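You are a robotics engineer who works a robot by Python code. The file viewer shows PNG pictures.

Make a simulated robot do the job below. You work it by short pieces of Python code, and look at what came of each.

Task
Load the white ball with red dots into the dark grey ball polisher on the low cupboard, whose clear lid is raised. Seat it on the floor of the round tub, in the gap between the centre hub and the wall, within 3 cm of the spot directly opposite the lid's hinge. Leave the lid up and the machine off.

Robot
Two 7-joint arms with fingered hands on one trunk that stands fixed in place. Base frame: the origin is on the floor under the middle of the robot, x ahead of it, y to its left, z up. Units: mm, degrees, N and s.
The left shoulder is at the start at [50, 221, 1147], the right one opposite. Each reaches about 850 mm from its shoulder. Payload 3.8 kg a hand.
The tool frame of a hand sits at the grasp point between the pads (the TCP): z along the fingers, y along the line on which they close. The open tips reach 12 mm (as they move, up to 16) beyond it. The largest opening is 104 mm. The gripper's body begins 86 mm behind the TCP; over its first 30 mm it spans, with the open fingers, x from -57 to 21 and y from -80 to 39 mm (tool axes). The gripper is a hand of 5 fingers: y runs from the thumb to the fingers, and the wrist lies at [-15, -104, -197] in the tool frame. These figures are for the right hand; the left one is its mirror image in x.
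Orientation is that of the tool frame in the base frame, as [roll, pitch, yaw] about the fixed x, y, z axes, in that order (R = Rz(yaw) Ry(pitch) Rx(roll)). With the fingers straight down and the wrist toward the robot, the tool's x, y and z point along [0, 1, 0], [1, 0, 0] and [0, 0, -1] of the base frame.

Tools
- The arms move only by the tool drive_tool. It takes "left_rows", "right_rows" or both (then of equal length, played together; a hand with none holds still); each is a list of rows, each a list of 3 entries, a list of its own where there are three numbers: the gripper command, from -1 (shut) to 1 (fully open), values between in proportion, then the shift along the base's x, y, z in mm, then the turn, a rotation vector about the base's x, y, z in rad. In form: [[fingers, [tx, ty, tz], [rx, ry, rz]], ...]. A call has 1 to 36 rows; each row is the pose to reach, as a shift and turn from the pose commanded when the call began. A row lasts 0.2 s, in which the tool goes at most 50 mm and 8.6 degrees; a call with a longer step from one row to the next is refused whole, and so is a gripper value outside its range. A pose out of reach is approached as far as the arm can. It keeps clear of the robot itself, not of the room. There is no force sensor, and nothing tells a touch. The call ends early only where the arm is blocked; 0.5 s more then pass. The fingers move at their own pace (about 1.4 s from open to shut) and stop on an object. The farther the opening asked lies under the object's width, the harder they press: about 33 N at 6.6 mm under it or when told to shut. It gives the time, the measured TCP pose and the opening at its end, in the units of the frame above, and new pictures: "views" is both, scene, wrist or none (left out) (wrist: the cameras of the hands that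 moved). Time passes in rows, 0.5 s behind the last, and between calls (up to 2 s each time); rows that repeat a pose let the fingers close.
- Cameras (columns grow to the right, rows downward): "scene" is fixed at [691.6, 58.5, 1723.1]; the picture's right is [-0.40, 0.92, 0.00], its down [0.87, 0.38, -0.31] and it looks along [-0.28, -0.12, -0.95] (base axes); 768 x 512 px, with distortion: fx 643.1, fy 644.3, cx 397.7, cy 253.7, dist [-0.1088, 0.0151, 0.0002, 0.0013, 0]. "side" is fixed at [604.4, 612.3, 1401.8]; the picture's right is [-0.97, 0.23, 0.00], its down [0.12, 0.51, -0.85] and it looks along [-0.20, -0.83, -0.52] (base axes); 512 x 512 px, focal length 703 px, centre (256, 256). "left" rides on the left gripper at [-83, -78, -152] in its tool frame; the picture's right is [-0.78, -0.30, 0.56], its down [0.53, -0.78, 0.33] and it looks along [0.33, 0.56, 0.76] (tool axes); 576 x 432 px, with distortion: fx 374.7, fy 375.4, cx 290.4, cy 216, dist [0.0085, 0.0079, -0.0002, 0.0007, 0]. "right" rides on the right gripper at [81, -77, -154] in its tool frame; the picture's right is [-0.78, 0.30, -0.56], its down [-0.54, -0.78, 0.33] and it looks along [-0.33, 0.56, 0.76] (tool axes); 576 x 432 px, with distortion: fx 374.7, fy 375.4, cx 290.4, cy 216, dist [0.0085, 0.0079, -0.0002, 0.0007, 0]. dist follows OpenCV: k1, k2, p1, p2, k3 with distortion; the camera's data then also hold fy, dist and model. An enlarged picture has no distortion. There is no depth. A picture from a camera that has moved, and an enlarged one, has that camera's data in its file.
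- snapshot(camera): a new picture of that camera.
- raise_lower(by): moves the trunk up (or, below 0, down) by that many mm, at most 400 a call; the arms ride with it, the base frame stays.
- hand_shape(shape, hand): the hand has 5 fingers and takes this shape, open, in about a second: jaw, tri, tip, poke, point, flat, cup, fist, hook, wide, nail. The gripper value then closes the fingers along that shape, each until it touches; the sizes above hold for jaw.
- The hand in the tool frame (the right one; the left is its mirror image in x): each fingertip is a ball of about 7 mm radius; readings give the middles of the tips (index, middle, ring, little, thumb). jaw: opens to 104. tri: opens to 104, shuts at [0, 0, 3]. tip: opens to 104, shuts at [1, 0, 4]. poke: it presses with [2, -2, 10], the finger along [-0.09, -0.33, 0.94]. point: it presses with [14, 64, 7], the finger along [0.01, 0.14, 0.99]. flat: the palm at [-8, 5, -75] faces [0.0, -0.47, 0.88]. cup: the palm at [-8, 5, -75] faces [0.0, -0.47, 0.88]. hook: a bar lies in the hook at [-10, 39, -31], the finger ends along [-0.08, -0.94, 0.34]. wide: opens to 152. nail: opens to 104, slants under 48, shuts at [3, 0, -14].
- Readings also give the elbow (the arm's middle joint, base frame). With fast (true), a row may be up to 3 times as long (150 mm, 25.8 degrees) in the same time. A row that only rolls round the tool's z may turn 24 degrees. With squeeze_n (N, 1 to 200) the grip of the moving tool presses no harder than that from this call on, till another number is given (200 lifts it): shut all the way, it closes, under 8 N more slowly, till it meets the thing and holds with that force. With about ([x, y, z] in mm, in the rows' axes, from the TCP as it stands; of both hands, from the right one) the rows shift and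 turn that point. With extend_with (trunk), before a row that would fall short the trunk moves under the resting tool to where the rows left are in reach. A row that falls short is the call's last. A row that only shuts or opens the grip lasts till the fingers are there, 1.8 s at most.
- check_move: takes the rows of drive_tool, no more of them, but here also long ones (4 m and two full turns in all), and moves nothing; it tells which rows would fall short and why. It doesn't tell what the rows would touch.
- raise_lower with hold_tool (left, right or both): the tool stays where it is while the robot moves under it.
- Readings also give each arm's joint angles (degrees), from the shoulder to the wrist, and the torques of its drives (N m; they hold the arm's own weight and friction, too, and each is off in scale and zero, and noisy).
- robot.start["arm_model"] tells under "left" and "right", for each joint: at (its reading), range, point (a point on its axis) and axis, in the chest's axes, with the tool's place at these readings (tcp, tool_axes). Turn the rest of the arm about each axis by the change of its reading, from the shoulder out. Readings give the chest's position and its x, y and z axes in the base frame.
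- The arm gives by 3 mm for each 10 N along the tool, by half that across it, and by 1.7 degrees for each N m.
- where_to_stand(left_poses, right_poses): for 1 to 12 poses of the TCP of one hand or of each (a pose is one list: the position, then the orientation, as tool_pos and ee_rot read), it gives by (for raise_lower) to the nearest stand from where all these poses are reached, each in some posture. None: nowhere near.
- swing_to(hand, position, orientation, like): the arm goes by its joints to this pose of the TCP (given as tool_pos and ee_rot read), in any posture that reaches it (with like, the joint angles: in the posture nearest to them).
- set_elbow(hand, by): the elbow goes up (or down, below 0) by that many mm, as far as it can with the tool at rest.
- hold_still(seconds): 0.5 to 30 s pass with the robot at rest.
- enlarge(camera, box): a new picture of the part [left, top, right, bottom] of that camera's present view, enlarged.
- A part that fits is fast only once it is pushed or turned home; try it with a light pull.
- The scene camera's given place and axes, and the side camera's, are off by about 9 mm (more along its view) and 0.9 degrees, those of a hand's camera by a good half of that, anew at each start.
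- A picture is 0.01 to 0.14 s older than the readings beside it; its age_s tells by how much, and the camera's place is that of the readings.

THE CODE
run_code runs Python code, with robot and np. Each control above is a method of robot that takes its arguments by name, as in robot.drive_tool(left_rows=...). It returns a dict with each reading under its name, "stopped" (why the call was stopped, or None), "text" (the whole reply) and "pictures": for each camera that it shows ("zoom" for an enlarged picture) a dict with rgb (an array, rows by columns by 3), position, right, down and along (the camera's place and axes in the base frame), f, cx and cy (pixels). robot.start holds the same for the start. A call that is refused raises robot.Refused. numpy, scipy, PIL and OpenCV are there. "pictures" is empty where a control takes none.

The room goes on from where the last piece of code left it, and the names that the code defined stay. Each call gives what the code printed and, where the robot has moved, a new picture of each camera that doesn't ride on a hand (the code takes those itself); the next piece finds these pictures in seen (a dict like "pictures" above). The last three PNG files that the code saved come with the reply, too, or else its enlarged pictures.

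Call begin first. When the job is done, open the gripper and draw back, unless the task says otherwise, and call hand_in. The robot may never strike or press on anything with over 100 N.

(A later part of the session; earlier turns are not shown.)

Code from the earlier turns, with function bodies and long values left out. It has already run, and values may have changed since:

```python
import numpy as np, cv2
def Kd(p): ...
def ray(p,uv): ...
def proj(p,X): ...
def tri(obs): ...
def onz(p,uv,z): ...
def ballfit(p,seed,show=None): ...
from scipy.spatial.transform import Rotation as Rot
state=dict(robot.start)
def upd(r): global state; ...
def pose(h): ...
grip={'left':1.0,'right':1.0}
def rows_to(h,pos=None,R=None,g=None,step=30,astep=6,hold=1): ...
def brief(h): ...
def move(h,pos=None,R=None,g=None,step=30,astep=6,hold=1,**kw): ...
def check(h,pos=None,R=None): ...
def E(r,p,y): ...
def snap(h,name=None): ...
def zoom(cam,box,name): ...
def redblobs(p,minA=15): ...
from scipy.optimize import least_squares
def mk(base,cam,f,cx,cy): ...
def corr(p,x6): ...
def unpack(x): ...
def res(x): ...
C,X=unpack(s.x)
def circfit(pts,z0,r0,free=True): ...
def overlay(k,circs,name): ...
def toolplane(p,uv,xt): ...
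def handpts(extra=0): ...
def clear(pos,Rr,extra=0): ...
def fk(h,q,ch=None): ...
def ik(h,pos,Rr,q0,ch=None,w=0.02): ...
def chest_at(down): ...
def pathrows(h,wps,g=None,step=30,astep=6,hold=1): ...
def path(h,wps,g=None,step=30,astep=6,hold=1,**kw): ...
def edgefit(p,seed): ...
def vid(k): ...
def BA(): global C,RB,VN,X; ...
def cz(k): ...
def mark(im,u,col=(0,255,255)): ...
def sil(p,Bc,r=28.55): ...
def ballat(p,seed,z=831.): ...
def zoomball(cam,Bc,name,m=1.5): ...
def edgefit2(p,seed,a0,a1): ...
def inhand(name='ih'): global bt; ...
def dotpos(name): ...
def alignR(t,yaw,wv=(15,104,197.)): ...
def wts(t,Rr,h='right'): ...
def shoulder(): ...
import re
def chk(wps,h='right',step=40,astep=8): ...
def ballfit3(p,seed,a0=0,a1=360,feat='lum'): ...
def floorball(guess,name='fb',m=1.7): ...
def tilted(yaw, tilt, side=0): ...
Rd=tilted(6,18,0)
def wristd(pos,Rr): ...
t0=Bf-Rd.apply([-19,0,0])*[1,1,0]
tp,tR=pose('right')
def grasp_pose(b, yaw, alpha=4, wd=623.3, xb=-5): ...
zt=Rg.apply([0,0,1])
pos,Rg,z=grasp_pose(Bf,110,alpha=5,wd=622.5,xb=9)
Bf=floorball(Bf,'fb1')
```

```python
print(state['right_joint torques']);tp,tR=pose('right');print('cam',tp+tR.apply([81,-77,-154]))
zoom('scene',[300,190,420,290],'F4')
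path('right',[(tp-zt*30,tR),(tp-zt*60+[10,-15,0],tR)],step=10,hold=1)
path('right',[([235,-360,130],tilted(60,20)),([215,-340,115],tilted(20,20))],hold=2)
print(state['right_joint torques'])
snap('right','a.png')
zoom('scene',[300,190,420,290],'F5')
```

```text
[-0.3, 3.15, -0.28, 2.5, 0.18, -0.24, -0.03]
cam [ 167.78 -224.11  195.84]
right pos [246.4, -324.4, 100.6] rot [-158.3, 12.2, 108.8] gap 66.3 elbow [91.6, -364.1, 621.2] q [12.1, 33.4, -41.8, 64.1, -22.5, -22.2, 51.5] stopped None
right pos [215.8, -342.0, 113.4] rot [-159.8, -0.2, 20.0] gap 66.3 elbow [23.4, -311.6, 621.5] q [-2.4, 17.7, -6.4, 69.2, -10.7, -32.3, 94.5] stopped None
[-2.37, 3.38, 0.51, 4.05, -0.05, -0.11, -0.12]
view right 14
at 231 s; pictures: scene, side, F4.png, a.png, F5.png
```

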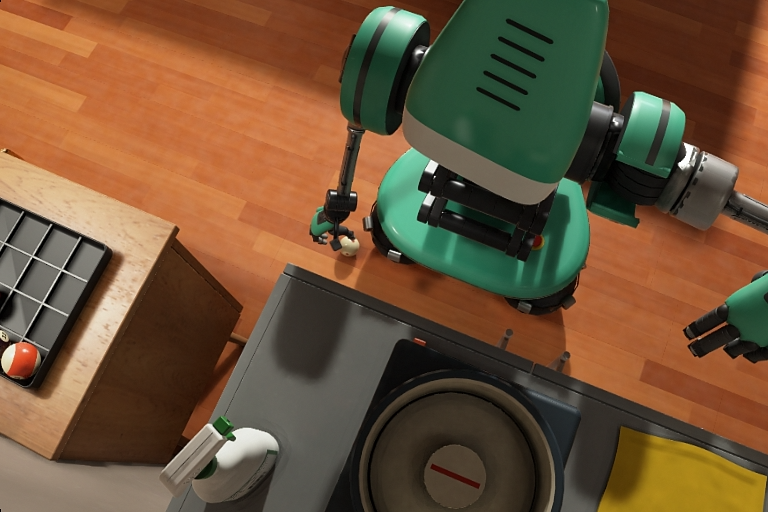

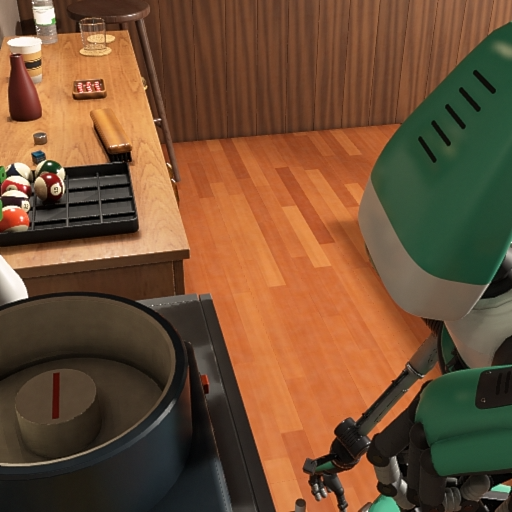

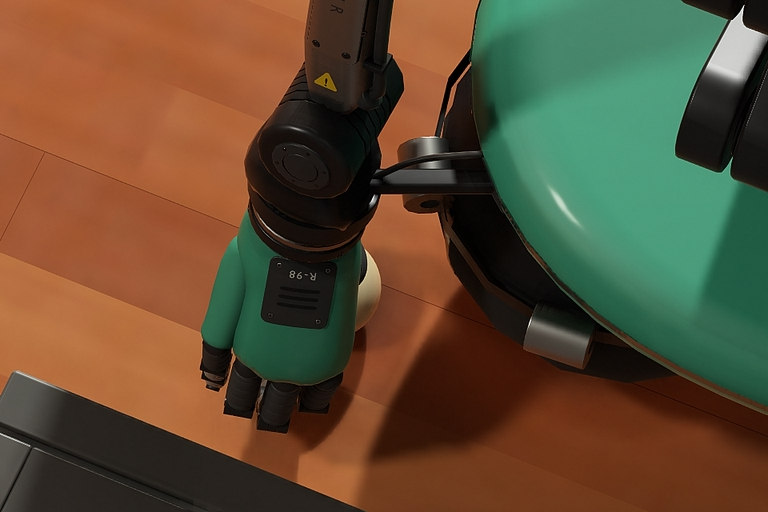

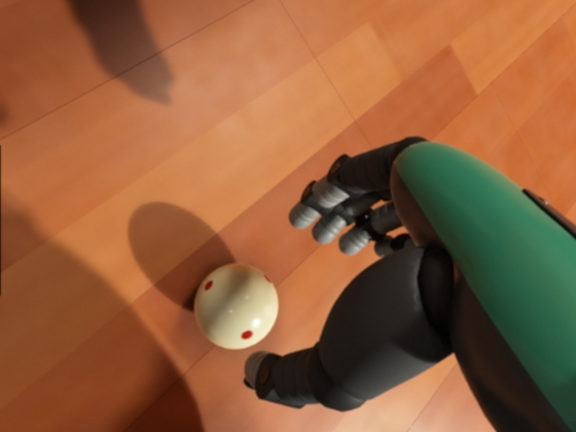

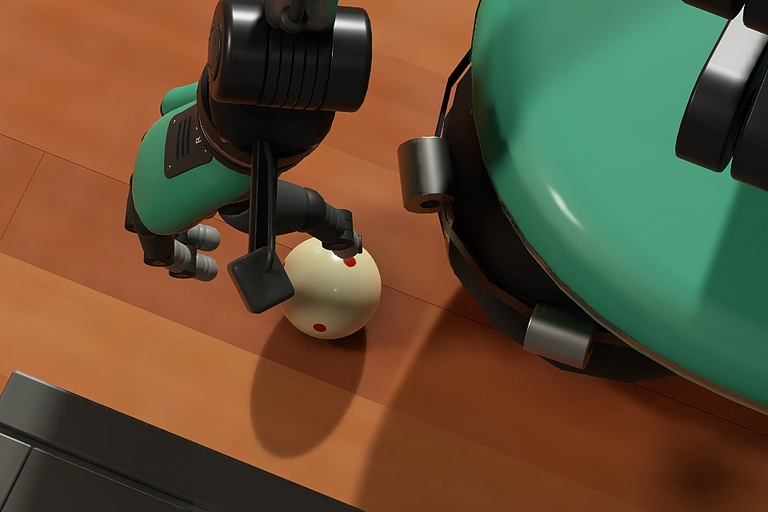

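```python
def fb(guess,name='fb',m=1.7):
    a=floorball(guess,name,m)
    assert np.linalg.norm(a-np.array(guess))<25, 'bad fit'
    return a
Bf=fb([198,-324.5,29.5],'fb0')
pos,Rg,z=grasp_pose(Bf,30,alpha=3,wd=622.5,xb=9);zt=Rg.apply([0,0,1]);print(pos,z,pos+Rg.apply([[6,41,4],[-27,42,0],[0,-41,3],[81,-77,-154]]))
print(chk([(pos-zt*70,Rg),(pos,Rg)]))
path('right',[(pos-zt*70,Rg),(pos-zt*45,Rg)],step=15,hold=2)
Bf=fb(Bf,'fb1')
```

```text
n 124 by size [ 199.58 -323.67   31.24] by z [ 198.69 -323.97   28.6 ] tool [-9.26  6.99 84.94]
[ 191.63 -327.97   31.17] -0.823106686737674 [[ 214.69 -358.54   14.83]
 [ 187.49 -376.67   20.97]
 [ 172.27 -292.9    40.37]
 [ 259.28 -256.52  194.03]]
(4, 'every row is in reach')
right pos [197.2, -337.3, 72.4] rot [-162.8, 4.5, 29.9] gap 66.3 elbow [56.7, -281.3, 597.4] q [5.5, 12.9, -7.8, 52.9, -27.7, -26.6, 97.0] stopped None
n 128 by size [ 198.77 -322.79   29.97] by z [ 198.32 -323.19   28.6 ] tool [11.9   1.05 43.25]
at 233 s; pictures: scene, side, fb0.png, fb1.png
```

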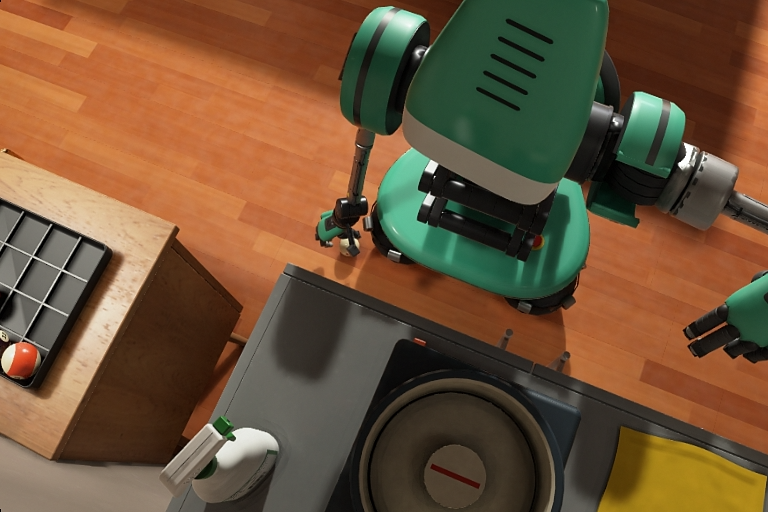

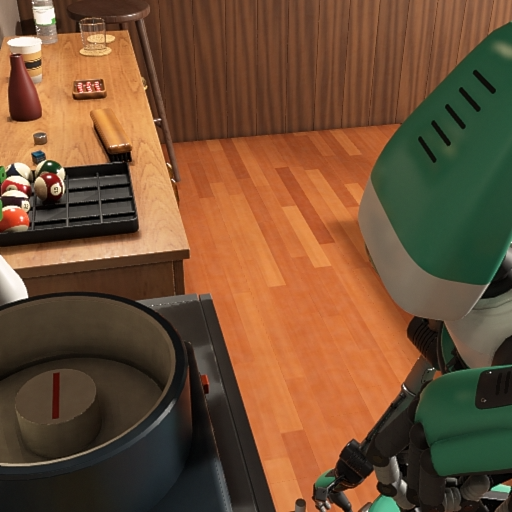

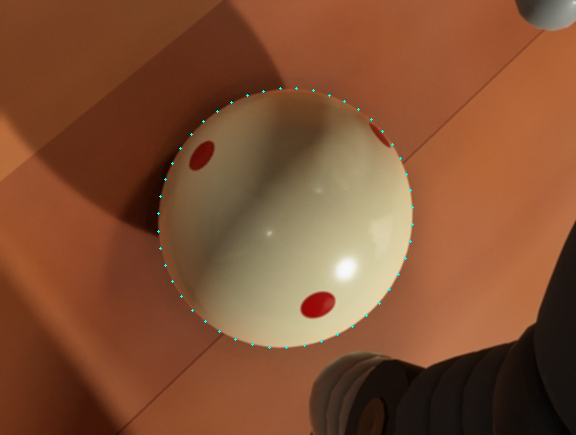

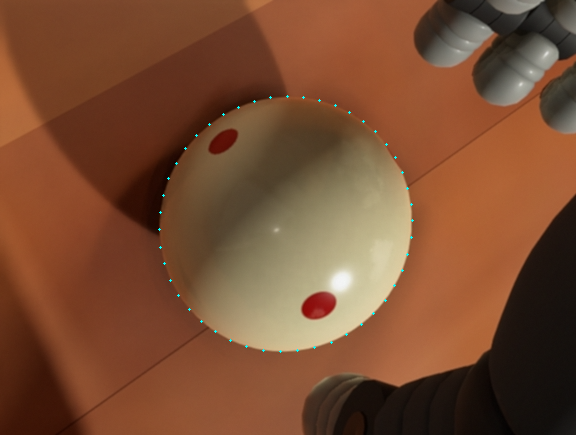

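```python
pos,Rg,z=grasp_pose(Bf,30,alpha=3,wd=622.0,xb=10);zt=Rg.apply([0,0,1])
path('right',[(pos-zt*20,Rg),(pos,Rg)],step=6,hold=2)
print(wristd(*pose('right')))
Bf=fb(Bf,'fb0')
def setg(g,sq=None,n=2,h='right'):
    kw={} if sq is None else {'squeeze_n':sq}
    t0=state['t'];upd(robot.drive_tool(**{h+'_rows':[[g,[0,0,0],[0,0,0]]]*n},**kw));grip[h]=g
    print('g',g,'asked',round(52*(1+g),1),'gap',state[h+'_finger_gap'],state[h+'_fingertips'],'dt',round(state['t']-t0,1))
setg(0.16,1.5);Bf=fb(Bf,'fb1')
setg(0.06,1.5);Bf=fb(Bf,'fb2')
```

```text
right pos [193.9, -328.1, 34.1] rot [-162.7, 4.8, 30.0] gap 66.3 elbow [132.4, -258.1, 578.3] q [20.9, 7.8, -5.6, 22.8, -57.8, -15.8, 122.6] stopped None
619.6771544076415
n 114 by size [ 199.4  -323.97   30.58] by z [ 198.64 -324.79   28.6 ] tool [7.1  0.09 3.05]
g 0.16 asked 60.3 gap 60.2 [[6.6, 36.9, 4.2], [-11.2, 38.0, 4.2], [-27.3, 38.6, -0.1], [-41.5, 38.5, -11.7], [0.3, -38.4, 2.8]] dt 1.1
n 104 by size [ 199.39 -323.96   30.64] by z [ 198.6  -324.81   28.6 ] tool [ 7.2  -0.12  3.01]
g 0.06 asked 55.1 gap 56.5 [[5.9, 35.1, 3.8], [-10.2, 36.6, 3.9], [-27.3, 34.6, 0.2], [-41.7, 38.0, -11.9], [0.0, -35.8, 2.6]] dt 0.8
n 101 by size [ 199.47 -323.66   30.68] by z [ 198.67 -324.52   28.6 ] tool [ 7.42 -0.35  3.02]
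at 237 s; pictures: scene, side, fb0.png, fb1.png, fb2.png
```

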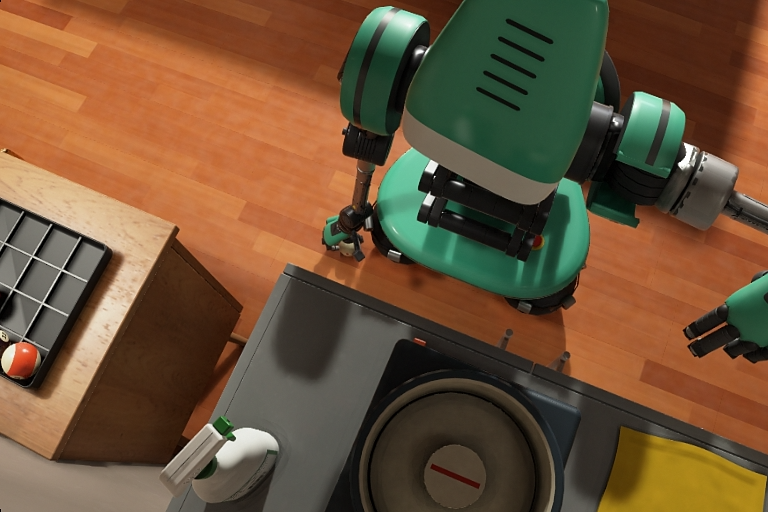

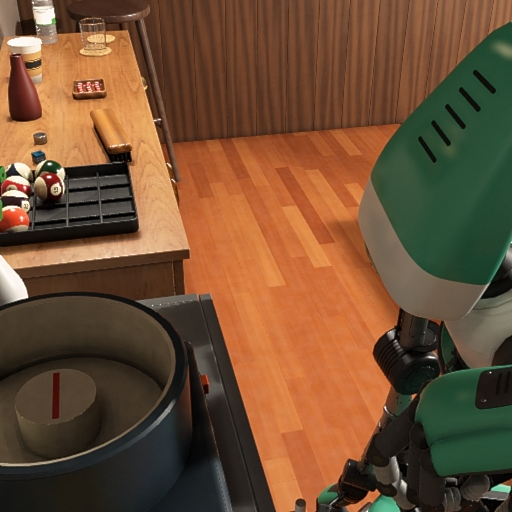

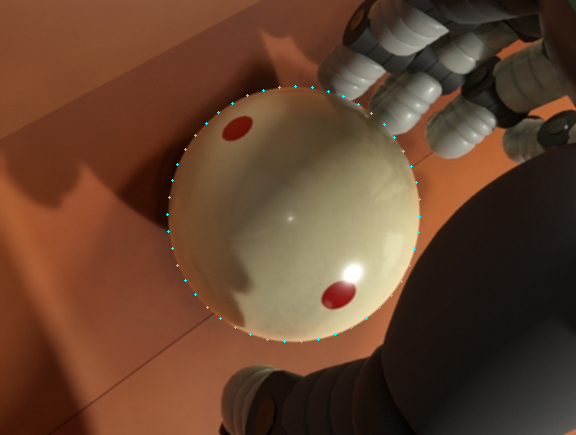

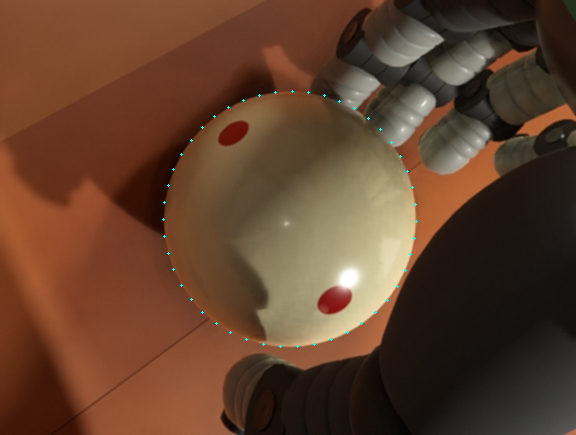

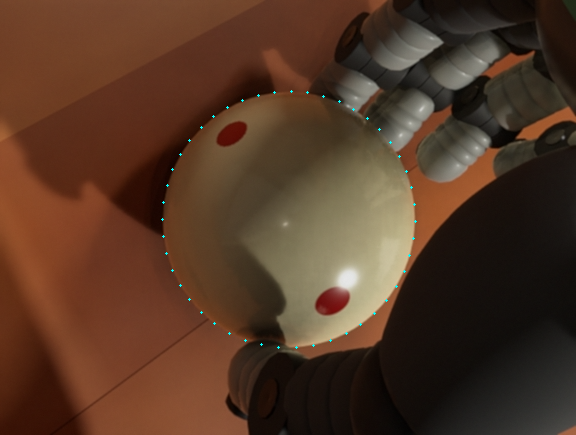

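```python
setg(-0.01,1.5);Bf=fb(Bf,'fb1',2.0)
upd(robot.hold_still(seconds=2));print(state['right_finger_gap'],state['right_fingertips']);Bf=fb(Bf,'fb2',2.0)
```

```text
g -0.01 asked 51.5 gap 53.9 [[5.9, 35.1, 3.8], [-10.6, 33.8, 4.0], [-27.0, 28.8, -0.3], [-41.3, 31.1, -11.9], [0.0, -35.8, 2.6]] dt 0.8
n 93 by size [ 199.84 -323.55   30.78] by z [ 199.01 -324.45   28.6 ] tool [ 7.78 -0.29  2.87]
50.7 [[6.0, 32.8, 4.6], [-10.6, 32.9, 4.2], [-27.4, 32.8, 0.0], [-43.1, 34.7, -13.3], [-0.7, -34.1, 3.4]]
n 25 by size [ 201.81 -303.76  141.78] by z [  73.23 -405.5    28.6 ] tool [  9.69 -48.7  -98.96]
Traceback (most recent call last):
  File "code59", line 3, in <module>
    upd(robot.hold_still(seconds=2));print(state['right_finger_gap'],state['right_fingertips']);Bf=fb(Bf,'fb2',2.0)
                                                                                                   ~~^^^^^^^^^^^^^^
  File "code57", line 4, in fb
    assert np.linalg.norm(a-np.array(guess))<25, 'bad fit'
           ^^^^^^^^^^^^^^^^^^^^^^^^^^^^^^^^^^^^
AssertionError: bad fit
at 240 s; pictures: scene, side, fb1.png, fb2.png
```

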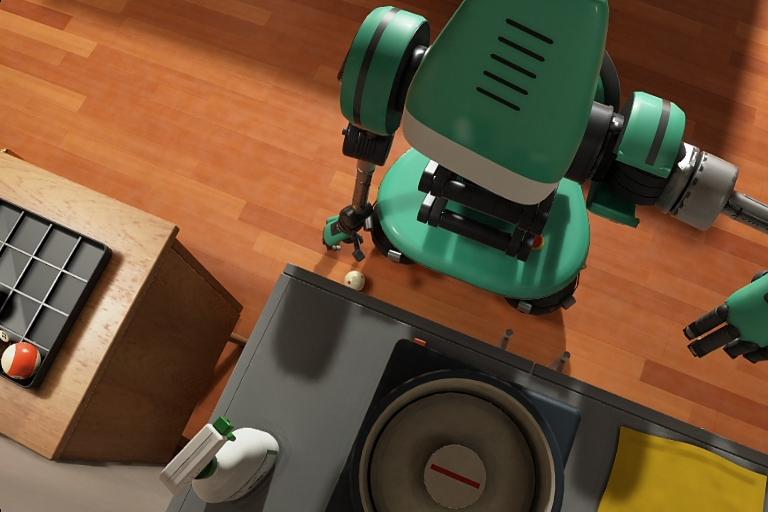

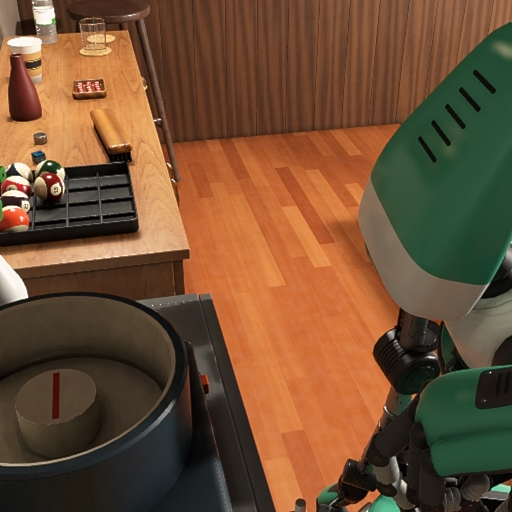

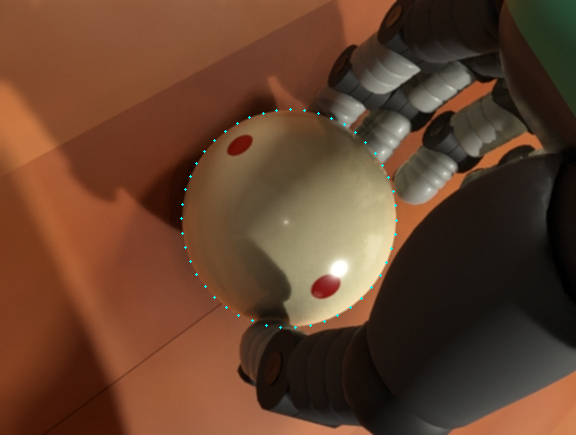

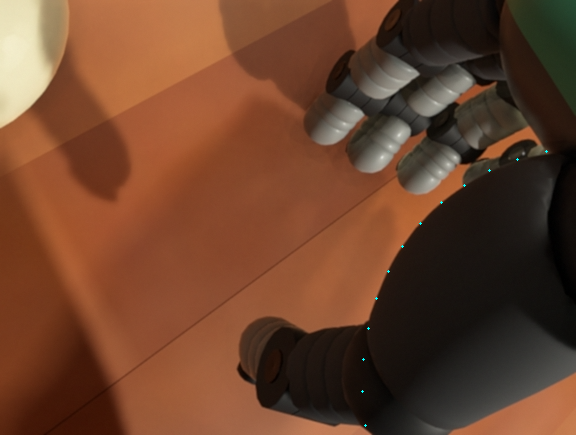

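```python
Sc=corr(seen['scene'],C['scene']);g0=onz(Sc,(355,280),28.6)+[2,-2,1];print(g0)
tp,tR=pose('right');move('right',g=0.5)
path('right',[(tp-zt*30,tR),(tp+[15,-10,80],tR),([270,-305,120],tilted(30,20))],step=15,hold=2)
snap('right','a.png')
Bf=fb(g0,'fb0')
```

```text
[ 282.   -267.73   29.6 ]
right pos [193.9, -328.3, 34.1] rot [-162.8, 5.0, 30.1] gap 78.0 elbow [132.4, -258.1, 578.3] q [20.9, 7.8, -5.6, 22.9, -57.6, -15.9, 122.4] stopped None
right pos [268.5, -305.9, 121.3] rot [-160.0, -0.3, 30.0] gap 78.1 elbow [44.3, -297.0, 604.9] q [2.6, 16.2, -9.5, 71.3, -12.0, -36.6, 86.0] stopped None
view right 15
n 134 by size [ 288.8  -267.63   31.66] by z [ 288.31 -267.87   28.6 ] tool [36.25  9.12 92.28]
at 244 s; pictures: scene, side, a.png, fb0.png
```

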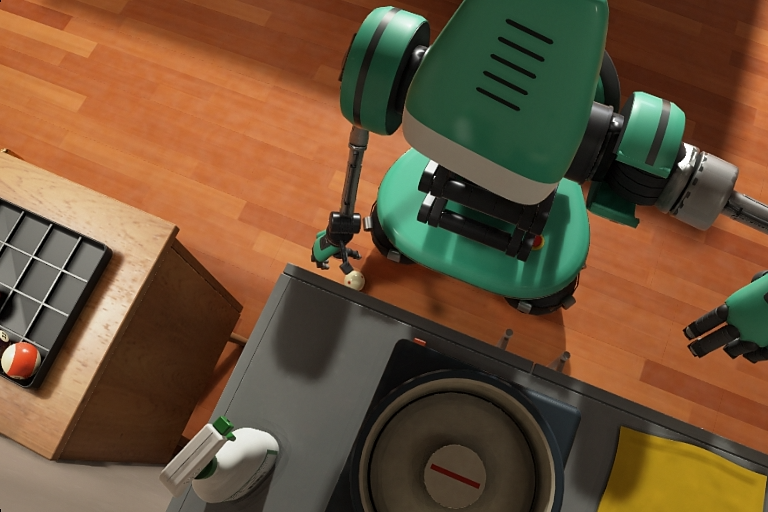

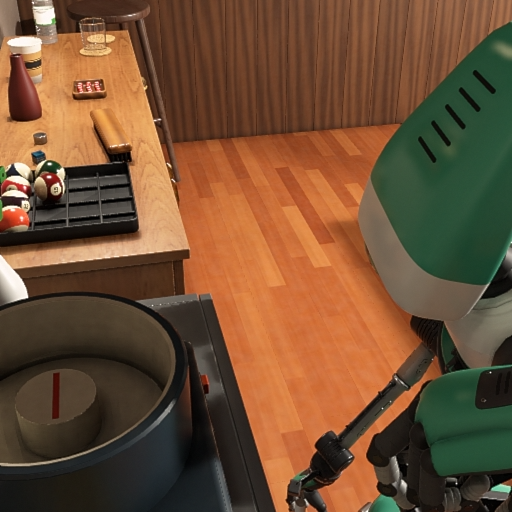

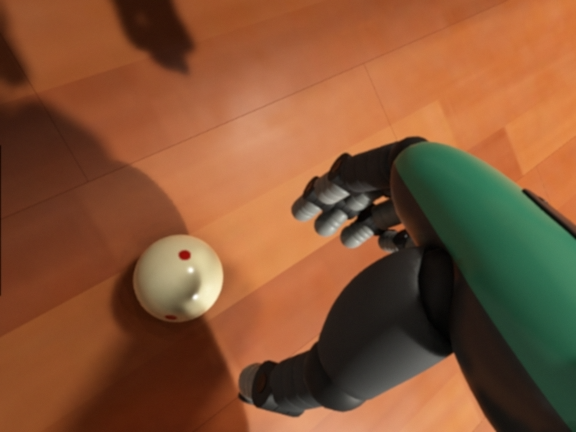

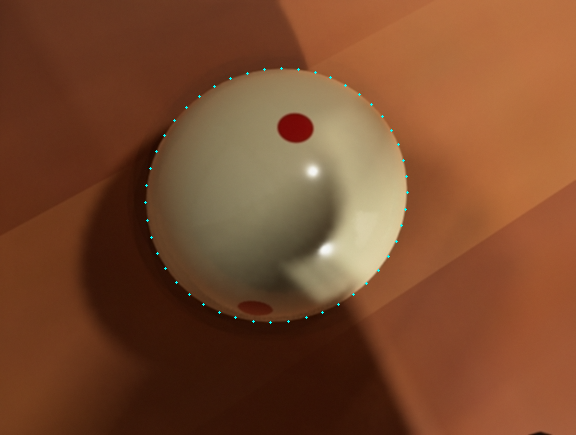

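```python
def short(tx): return tx[:120].replace('right hand would fall short:','').replace('(1 is at the shoulder)','')
for xy in ((215,-305),(225,-295),(235,-285),(245,-275),(210,-315),(195,-320),(180,-325)):
    o=[]
    for yaw in (-15,10,35,55):
        b=np.array([*xy,30]);pos,Rr,z=grasp_pose(b,yaw,alpha=3,xb=-11)
        n,tx=chk([(pos-Rr.apply([0,0,70]),Rr),(pos,Rr)],step=12)
        o.append((yaw,'ok' if 'every' in tx else re.findall(r'row (\d+):',tx)[0]+'/'+str(n)))
    print(xy,round(z,1),o)
move('right',g=-0.5)
for yaw in (195,208):
    Rp=alignR([300,-265,30],yaw)*Rot.from_euler('x',-6,degrees=True)
    print(yaw,chk([([330,-300,140],tilted(120,20)),([345,-245,120],Rp),([345,-240,54],Rp),([240,-294,40],Rp)]))
```

```text
(215, -305) -0.1 [(-15, 'ok'), (10, '11/11'), (35, 'ok'), (55, '10/10')]
(225, -295) -0.3 [(-15, 'ok'), (10, '10/10'), (35, '9/9'), (55, '10/10')]
(235, -285) -0.2 [(-15, 'ok'), (10, '9/9'), (35, '9/9'), (55, '9/10')]
(245, -275) 0.2 [(-15, 'ok'), (10, '9/9'), (35, '9/9'), (55, '9/10')]
(210, -315) 0.6 [(-15, 'ok'), (10, 'ok'), (35, 'ok'), (55, 'ok')]
(195, -320) 0.3 [(-15, 'ok'), (10, 'ok'), (35, 'ok'), (55, '11/11')]
(180, -325) 0.2 [(-15, 'ok'), (10, 'ok'), (35, 'ok'), (55, '12/12')]
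right pos [268.6, -305.7, 121.3] rot [-160.0, -0.3, 30.0] gap 27.6 elbow [44.3, -297.0, 604.9] q [2.6, 16.2, -9.5, 71.3, -12.0, -36.6, 86.0] stopped None
195 (27, 'every row is in reach')
208 (29, 'every row is in reach')
at 246 s; pictures: scene, side
```

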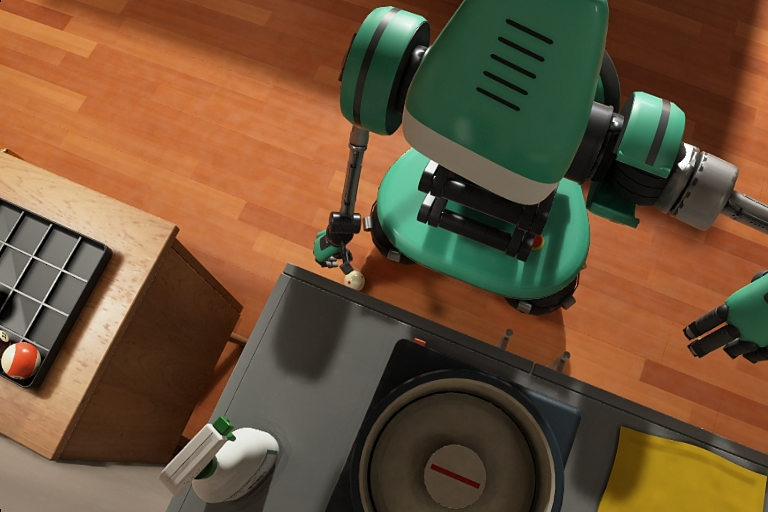

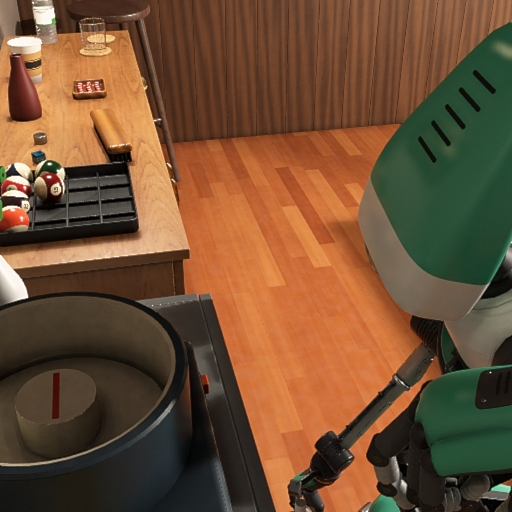

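```python
def vcradle(Rr,zT,zb=30.):
    ft=np.array(state['right_fingertips']);a=Rr.apply(ft[0]);b=Rr.apply(ft[4])
    ra=np.sqrt(35.8**2-(zT+a[2]-zb)**2);rb=np.sqrt(36.3**2-(zT+b[2]-zb)**2)
    x0=Rr.apply([33,0,0])[:2]
    s=least_squares(lambda x:[np.linalg.norm(x-a[:2])-ra,np.linalg.norm(x-b[:2])-rb],x0).x
    na=(s-a[:2])/ra;nb=(s-b[:2])/rb;az=lambda v:np.degrees(np.arctan2(v[1],v[0]))%360
    return s,az(na),az(nb),az(na+nb)
for yaw in (185,195,205):
    Rp=alignR([300,-265,30],yaw)*Rot.from_euler('x',-8,degrees=True)
    for zT in (46,40): print(yaw,zT,vcradle(Rp,zT),wristd([320,-252,zT],Rp))
```

```text
185 46 (array([-28.44,  -9.3 ]), np.float64(227.05969716029134), np.float64(157.77255905743965), np.float64(192.41612810886548)) 619.4661468389451
185 40 (array([-31.07,  -6.54]), np.float64(220.92620771101528), np.float64(155.04803202738148), np.float64(187.9871198701499)) 625.3108327840278
195 46 (array([-26.05, -14.87]), np.float64(237.9668215912576), np.float64(169.4868882216264), np.float64(203.726854906442)) 619.681426308861
195 40 (array([-29.29, -12.44]), np.float64(231.45548753640216), np.float64(166.33825940296782), np.float64(198.89687347159358)) 625.5154300570384
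205 46 (array([-22.52, -19.92]), np.float64(249.13679381322044), np.float64(181.42293114281534), np.float64(215.27986247801766)) 619.9082298591338
205 40 (array([-26.35, -18.  ]), np.float64(242.26186649521497), np.float64(177.8663147021322), np.float64(210.0640906029886)) 625.7322830341567
at 246 s; pictures: none, as the robot has not moved
```

```python
Rp=alignR([300,-265,30],201)*Rot.from_euler('x',-8,degrees=True)
off,_,_,az=vcradle(Rp,46);u=np.array([np.cos(np.radians(az)),np.sin(np.radians(az))]);print(off,az)
c0=Bf[:2]-off;s0=c0-u*15
wps=[([330,-320,150],tilted(115,20)),([*(s0+[0,-20]),130],Rp),([*s0,95],Rp)]
print(chk(wps+[([*s0,49],Rp),([*c0,46],Rp)]))
path('right',wps,astep=7,hold=1)
path('right',[([*s0,50],Rp)],step=8,hold=2)
Bf=fb(Bf,'fb0');snap('right','a.png')
```

```text
[-24.06 -17.98] 210.63235711019615
(27, 'every row is in reach')
right pos [326.8, -241.7, 94.5] rot [-153.7, 12.3, -159.1] gap 27.7 elbow [249.5, -354.5, 626.3] q [54.6, 32.7, -108.1, 56.9, 15.1, -7.6, -19.7] stopped None
right pos [325.9, -242.5, 49.8] rot [-153.8, 12.2, -159.2] gap 27.7 elbow [236.4, -275.9, 592.2] q [50.5, 16.0, -116.2, 26.1, 19.1, 7.0, -14.6] stopped None
n 126 by size [ 283.58 -269.03   29.53] by z [ 283.94 -268.94   28.6 ] tool [52.16 -4.59 12.8 ]
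view right 16
at 254 s; pictures: scene, side, fb0.png, a.png
```

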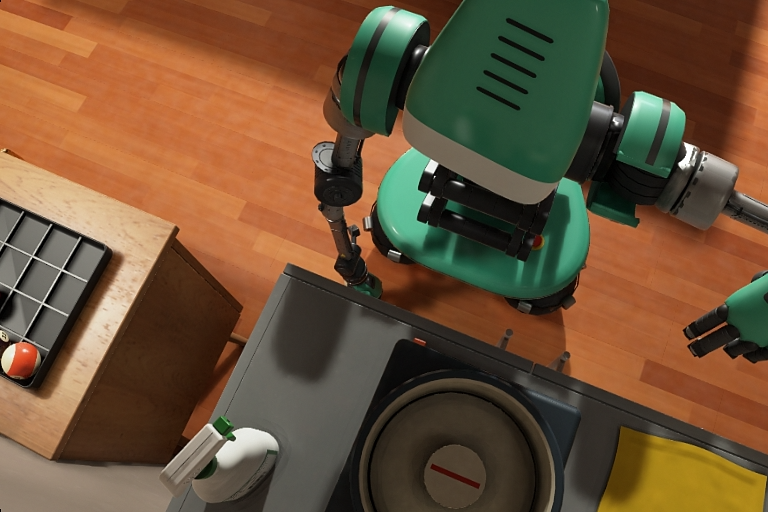

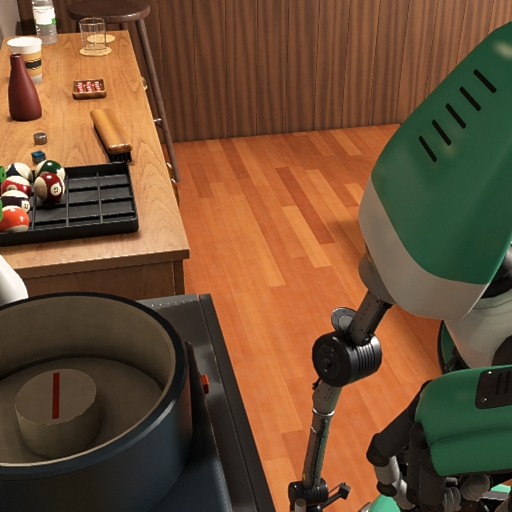

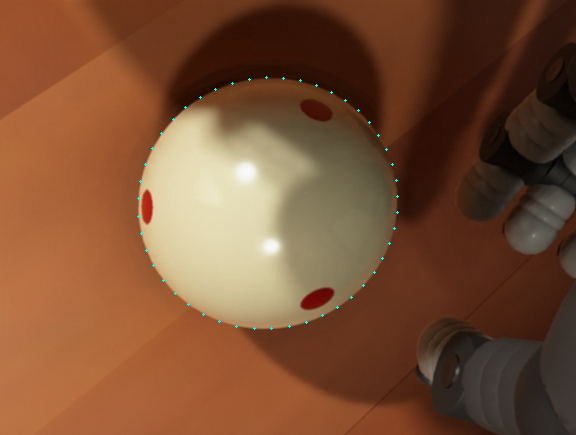

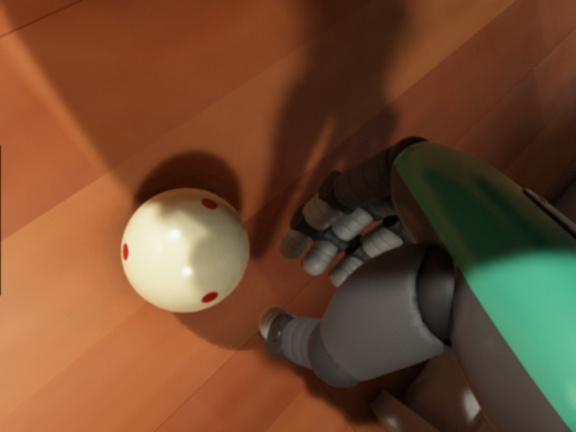

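```python
c0=(Bf[:2]+[2,0.7])-off
path('right',[([*(c0-u*4),47],Rp)],step=5,hold=0)
path('right',[([*(c0+u*77),42],Rp)],step=3,hold=2)
Bf=fb(Bf+[*(u*84),0],'fb0');snap('right','a.png')
```

```text
right pos [312.9, -248.4, 45.9] rot [-154.4, 12.2, -158.8] gap 27.7 elbow [229.1, -276.6, 592.1] q [48.5, 16.4, -113.7, 24.8, 18.6, 8.6, -17.1] stopped None
right pos [245.4, -289.3, 42.8] rot [-153.9, 12.0, -159.5] gap 27.7 elbow [185.9, -307.5, 591.9] q [38.0, 23.2, -93.9, 28.7, 16.1, 9.2, -33.4] stopped None
n 111 by size [ 214.18 -306.7    30.59] by z [ 215.11 -306.37   28.6 ] tool [37.11 -2.8   6.49]
view right 17
at 261 s; pictures: scene, side, fb0.png, a.png
```

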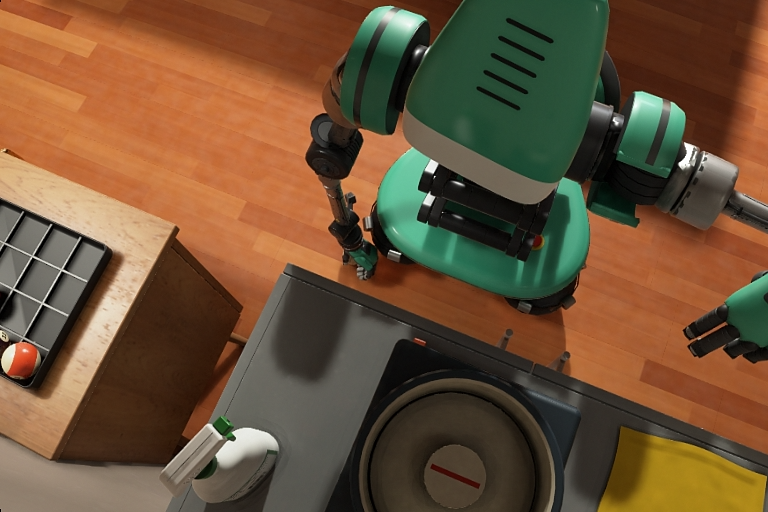

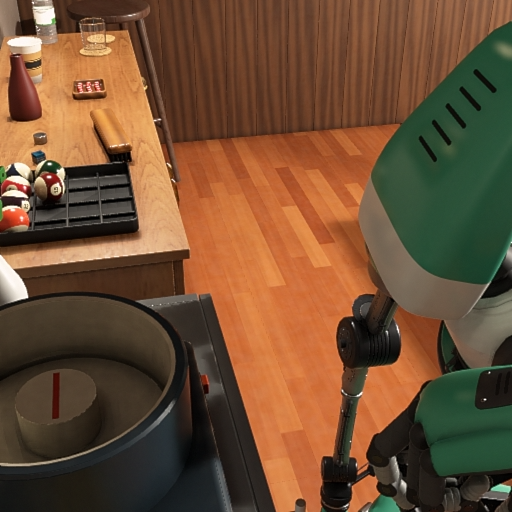

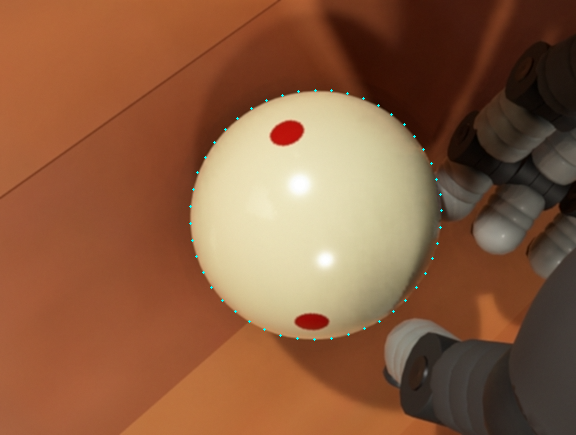

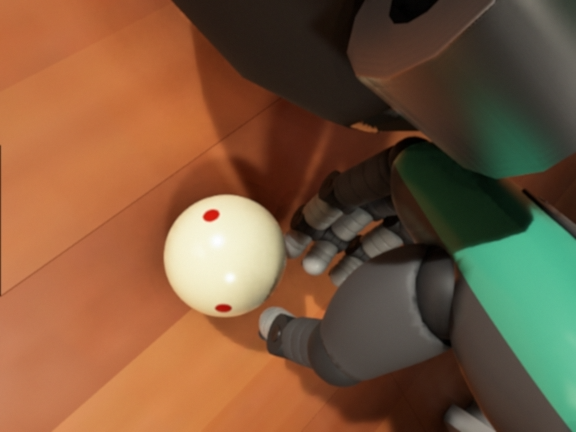

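```python
tp,tR=pose('right');Bf=Bf+[2,0.7,-1]
path('right',[(tp+[20,0,5],tR),([300,-300,110],tR),([330,-330,150],Rp)],step=15,hold=0)
path('right',[([330,-340,150],tilted(115,20)),([270,-340,140],tilted(35,20))],astep=7,hold=0)
setg(0.3,1.5)
BIAS=np.array([-2,0.5,1.5])
pos,Rg,z=grasp_pose(Bf,35,alpha=3,wd=623,xb=-6.5);zt=Rg.apply([0,0,1]);print(pos,z)
print(chk([(pos-zt*70,Rg),(pos,Rg)],step=12))
path('right',[(pos-zt*70,Rg),(pos-zt*48,Rg)],step=15,hold=2)
Bf=fb(Bf,'fb0')+pose('right')[1].apply(BIAS);print(Bf)
```

```text
right pos [327.1, -331.5, 148.9] rot [-153.4, 12.1, -158.6] gap 27.7 elbow [243.6, -431.6, 682.8] q [60.3, 50.7, -110.9, 72.5, 22.5, -5.3, -29.9] stopped None
right pos [269.8, -338.5, 140.8] rot [-159.9, 0.2, 35.1] gap 27.7 elbow [32.2, -308.1, 615.3] q [-0.7, 17.6, -3.6, 76.1, -4.8, -36.4, 71.8] stopped None
g 0.3 asked 67.6 gap 66.4 [[6.3, 39.7, 4.0], [-10.9, 41.6, 2.8], [-26.8, 40.0, 0.1], [-42.0, 42.3, -12.1], [0.5, -41.2, 3.5]] dt 1.1
[ 221.73 -302.5    30.27] 1.1520649253455986
(11, 'every row is in reach')
right pos [233.9, -312.0, 76.3] rot [-162.5, 3.3, 35.1] gap 66.4 elbow [69.6, -272.6, 595.3] q [7.9, 11.2, -8.4, 54.1, -27.3, -27.5, 90.8] stopped None
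n 114 by size [ 218.3  -303.28   29.98] by z [ 217.8  -303.73   28.6 ] tool [-5.07 -1.32 49.37]
[ 216.6  -304.5    28.52]
at 271 s; pictures: scene, side, fb0.png
```

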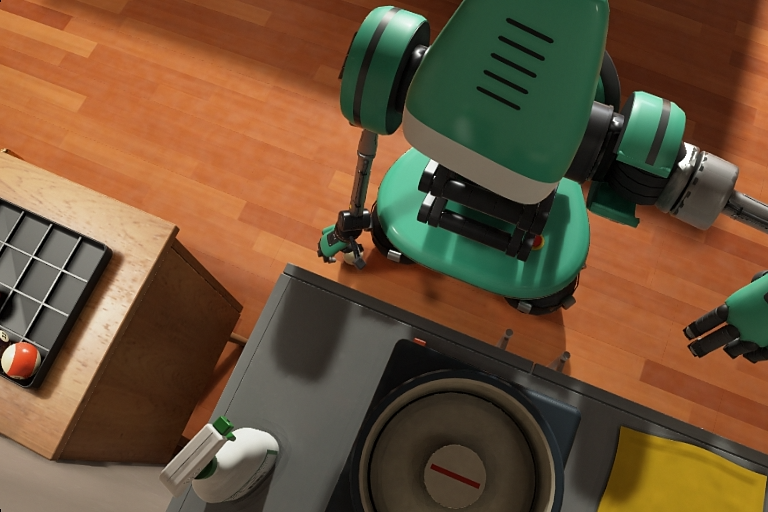

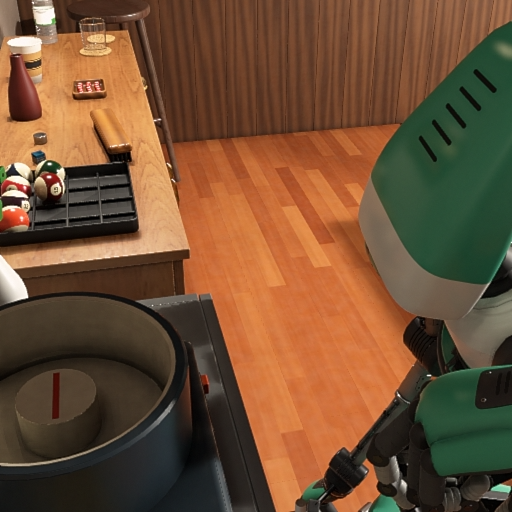

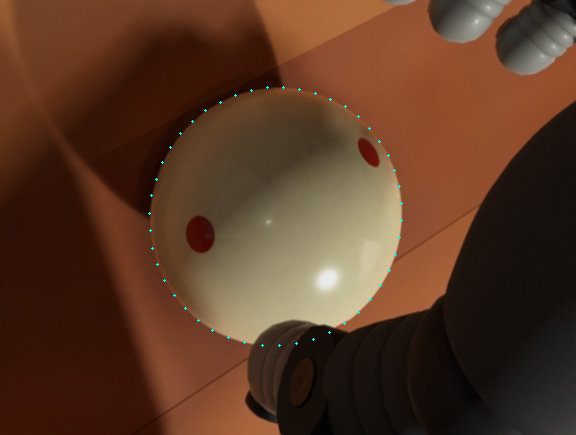

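```python
print(state['chest position'])
wl=[([520,400,1000],tilted(60,25)),([740,420,980],tilted(80,45))]
n,tx=chk(wl,'left');print(tx)
if 'every' in tx: path('left',wl)
print(state['chest position'],shoulder());brief('right')
```

```text
[119.0, 0.8, 889.8]
left hand would fall short: row 3, 4, 5, 7, 8, 9, 10 (row 3: joint 1, 6 at its end (1 is at the shoulder); short by 28.0 mm and 6.0 degrees; no clear posture reaches the last pose from here; with extend_with the robot looks for a place from which the rows are in reach)
[119.0, 0.8, 889.8] [ 153.19 -220.3   869.65]
right pos [233.9, -312.0, 76.3] rot [-162.5, 3.3, 35.1] gap 66.4 elbow [69.6, -272.6, 595.3] q [7.9, 11.2, -8.4, 54.1, -27.3, -27.5, 90.8] stopped None
at 271 s; pictures: scene, side
```

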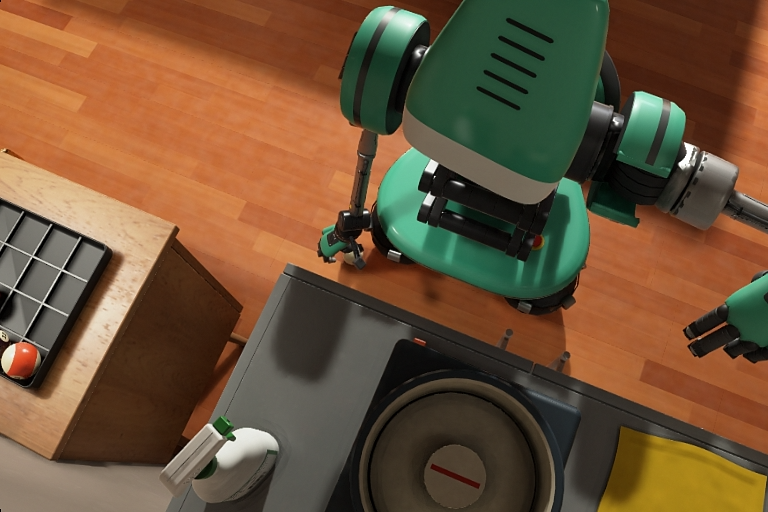

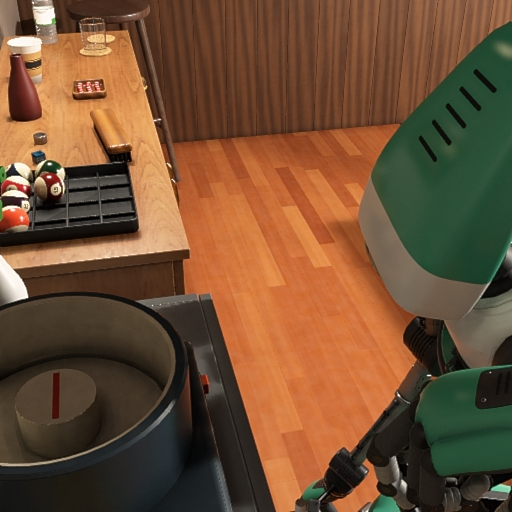

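```python
wl=[([520,400,1000],tilted(60,-20)),([760,420,1000],tilted(80,-45))]
n,tx=chk(wl,'left');print(tx)
if 'every' in tx: path('left',wl)
print(state['chest position'],shoulder());brief('right')
```

```text
every row is in reach
left pos [760.3, 420.4, 999.1] rot [135.4, -0.5, 79.8] gap 50.2 elbow [277.0, 487.0, 889.9] q [120.4, 69.5, -55.8, 80.5, 85.1, -41.9, -1.8] stopped None
[116.7, -0.5, 892.2] [ 151.01 -221.6   872.21]
right pos [233.6, -312.0, 76.1] rot [-162.5, 3.3, 35.1] gap 66.4 elbow [71.6, -268.9, 594.9] q [8.5, 10.9, -8.3, 52.5, -28.0, -26.9, 91.2] stopped None
at 275 s; pictures: scene, side
```

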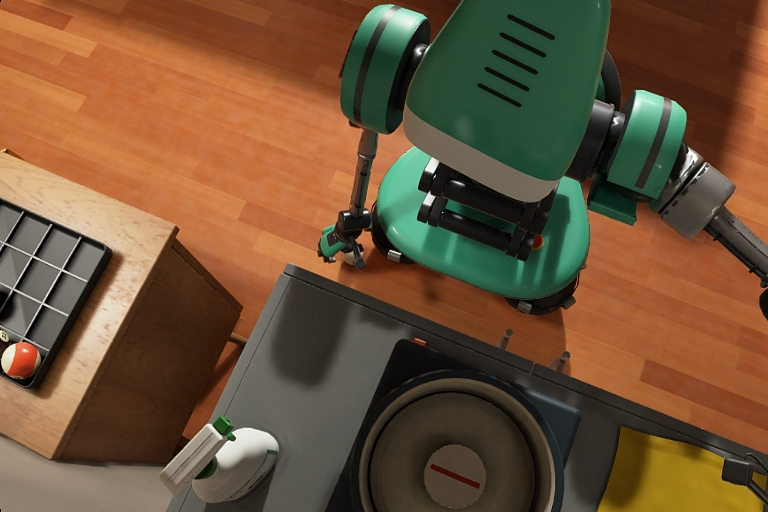

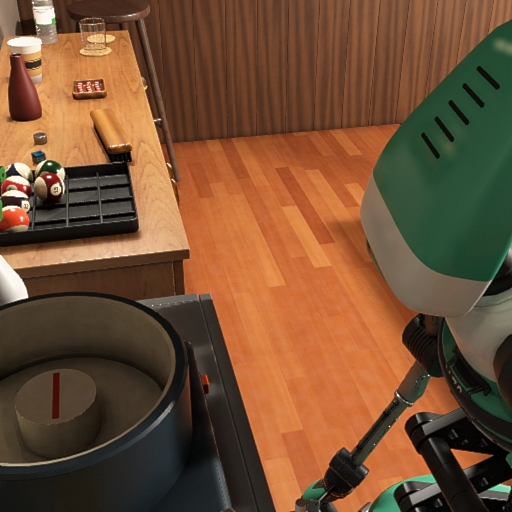

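```python
wl=[([520,400,1000],tilted(60,-20)),([380,480,950],tilted(70,-10))]
n,tx=chk(wl,'left');print(tx)
if 'every' in tx: path('left',wl)
print(state['chest position'],shoulder())
wl=[([300,620,760],E(-170,-15,80)),([150,640,560],E(-160,-25,90))]
n,tx=chk(wl,'left');print(tx)
if 'every' in tx: path('left',wl)
print(state['chest position'],shoulder())
```

```text
every row is in reach
left pos [379.8, 481.0, 950.3] rot [169.8, 0.2, 70.3] gap 50.2 elbow [59.7, 496.8, 865.5] q [135.5, 112.7, -51.2, 105.5, 118.4, -96.9, -14.3] stopped None
[117.2, -0.4, 890.5] [ 151.39 -221.5   870.39]
left hand would fall short: row 10, 11, 12, 13, 14 (row 10: joint 2 at its end (1 is at the shoulder); short by 28.0 mm and 2.0 degrees; another posture of the arm reaches the last pose; with extend_with the robot looks for a place from which the rows are in reach)
[117.2, -0.4, 890.5] [ 151.39 -221.5   870.39]
at 278 s; pictures: scene, side
```

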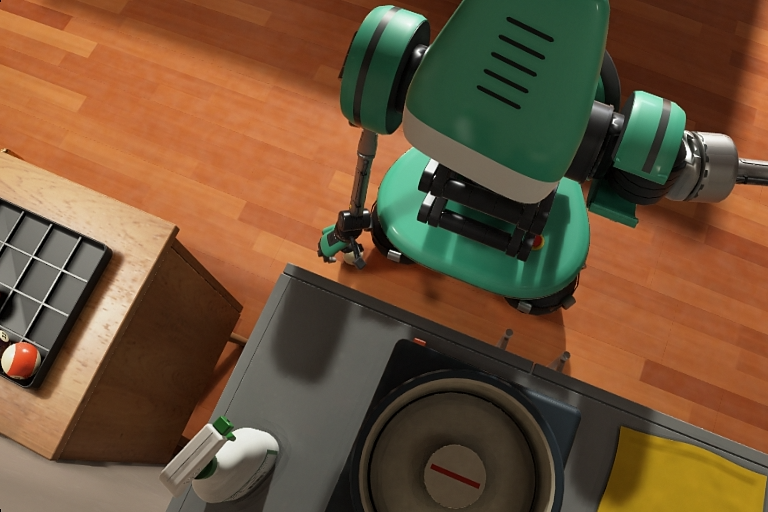

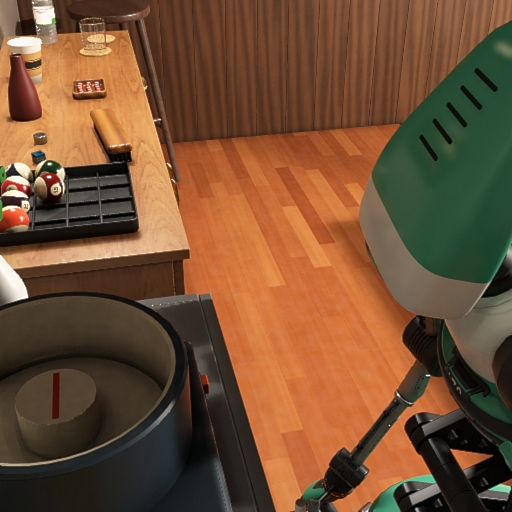

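```python
wl=[([300,640,780],E(-170,-15,80)),([170,760,700],E(-165,-30,100))]
n,tx=chk(wl,'left');print(tx)
if 'every' not in tx:
    wl=wl[:1];n,tx=chk(wl,'left');print(tx)
if 'every' in tx: path('left',wl)
print(state['chest position'],shoulder());sh=shoulder()
def fbc(name='fb',m=1.8):
    global Bf
    a=fb(Bf,name,m);tp,tR=pose('right');Bf=a+tR.apply(BIAS);bt=tR.inv().apply(Bf-tp);print('  corrected',Bf,'tool',bt,'wrist d',round(wristd(tp,tR),1));return bt
fbc('fb0')
pos,Rg,z=grasp_pose(Bf,35,alpha=3,wd=623.3,xb=-6.5);zt=Rg.apply([0,0,1]);print(pos,z)
n,tx=chk([(pos-zt*20,Rg),(pos,Rg)],step=6);print(n,tx)
r=path('right',[(pos-zt*20,Rg),(pos-zt*5,Rg)],step=6,hold=2)
fbc('fb1')
```

```text
every row is in reach
left pos [168.3, 758.4, 699.1] rot [-164.7, -29.8, 99.6] gap 50.2 elbow [-70.4, 410.4, 827.9] q [132.0, 146.1, -85.3, 102.1, 73.0, -67.6, -40.3] stopped None
[119.0, 0.3, 890.8] [ 153.19 -220.8   870.64]
n 116 by size [ 218.39 -303.19   29.95] by z [ 217.91 -303.62   28.6 ] tool [-4.72 -1.29 48.95]
  corrected [ 216.7  -304.41   28.49] tool [-6.72 -0.79 50.45] wrist d 580.8
[ 222.73 -301.36   31.18] 3.2657885954102994
9 every row is in reach
right pos [223.0, -302.1, 35.5] rot [-162.3, 3.7, 35.2] gap 66.4 elbow [132.8, -249.1, 578.7] q [21.3, 6.2, -5.9, 26.3, -54.4, -16.9, 113.8] stopped None
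n 85 by size [ 218.43 -302.86   29.77] by z [ 217.97 -303.4    28.6 ] tool [-3.79 -0.1   6.31]
  corrected [ 216.73 -304.08   28.33] tool [-5.79  0.4   7.81] wrist d 619.1
at 284 s; pictures: scene, side, fb0.png, fb1.png
```

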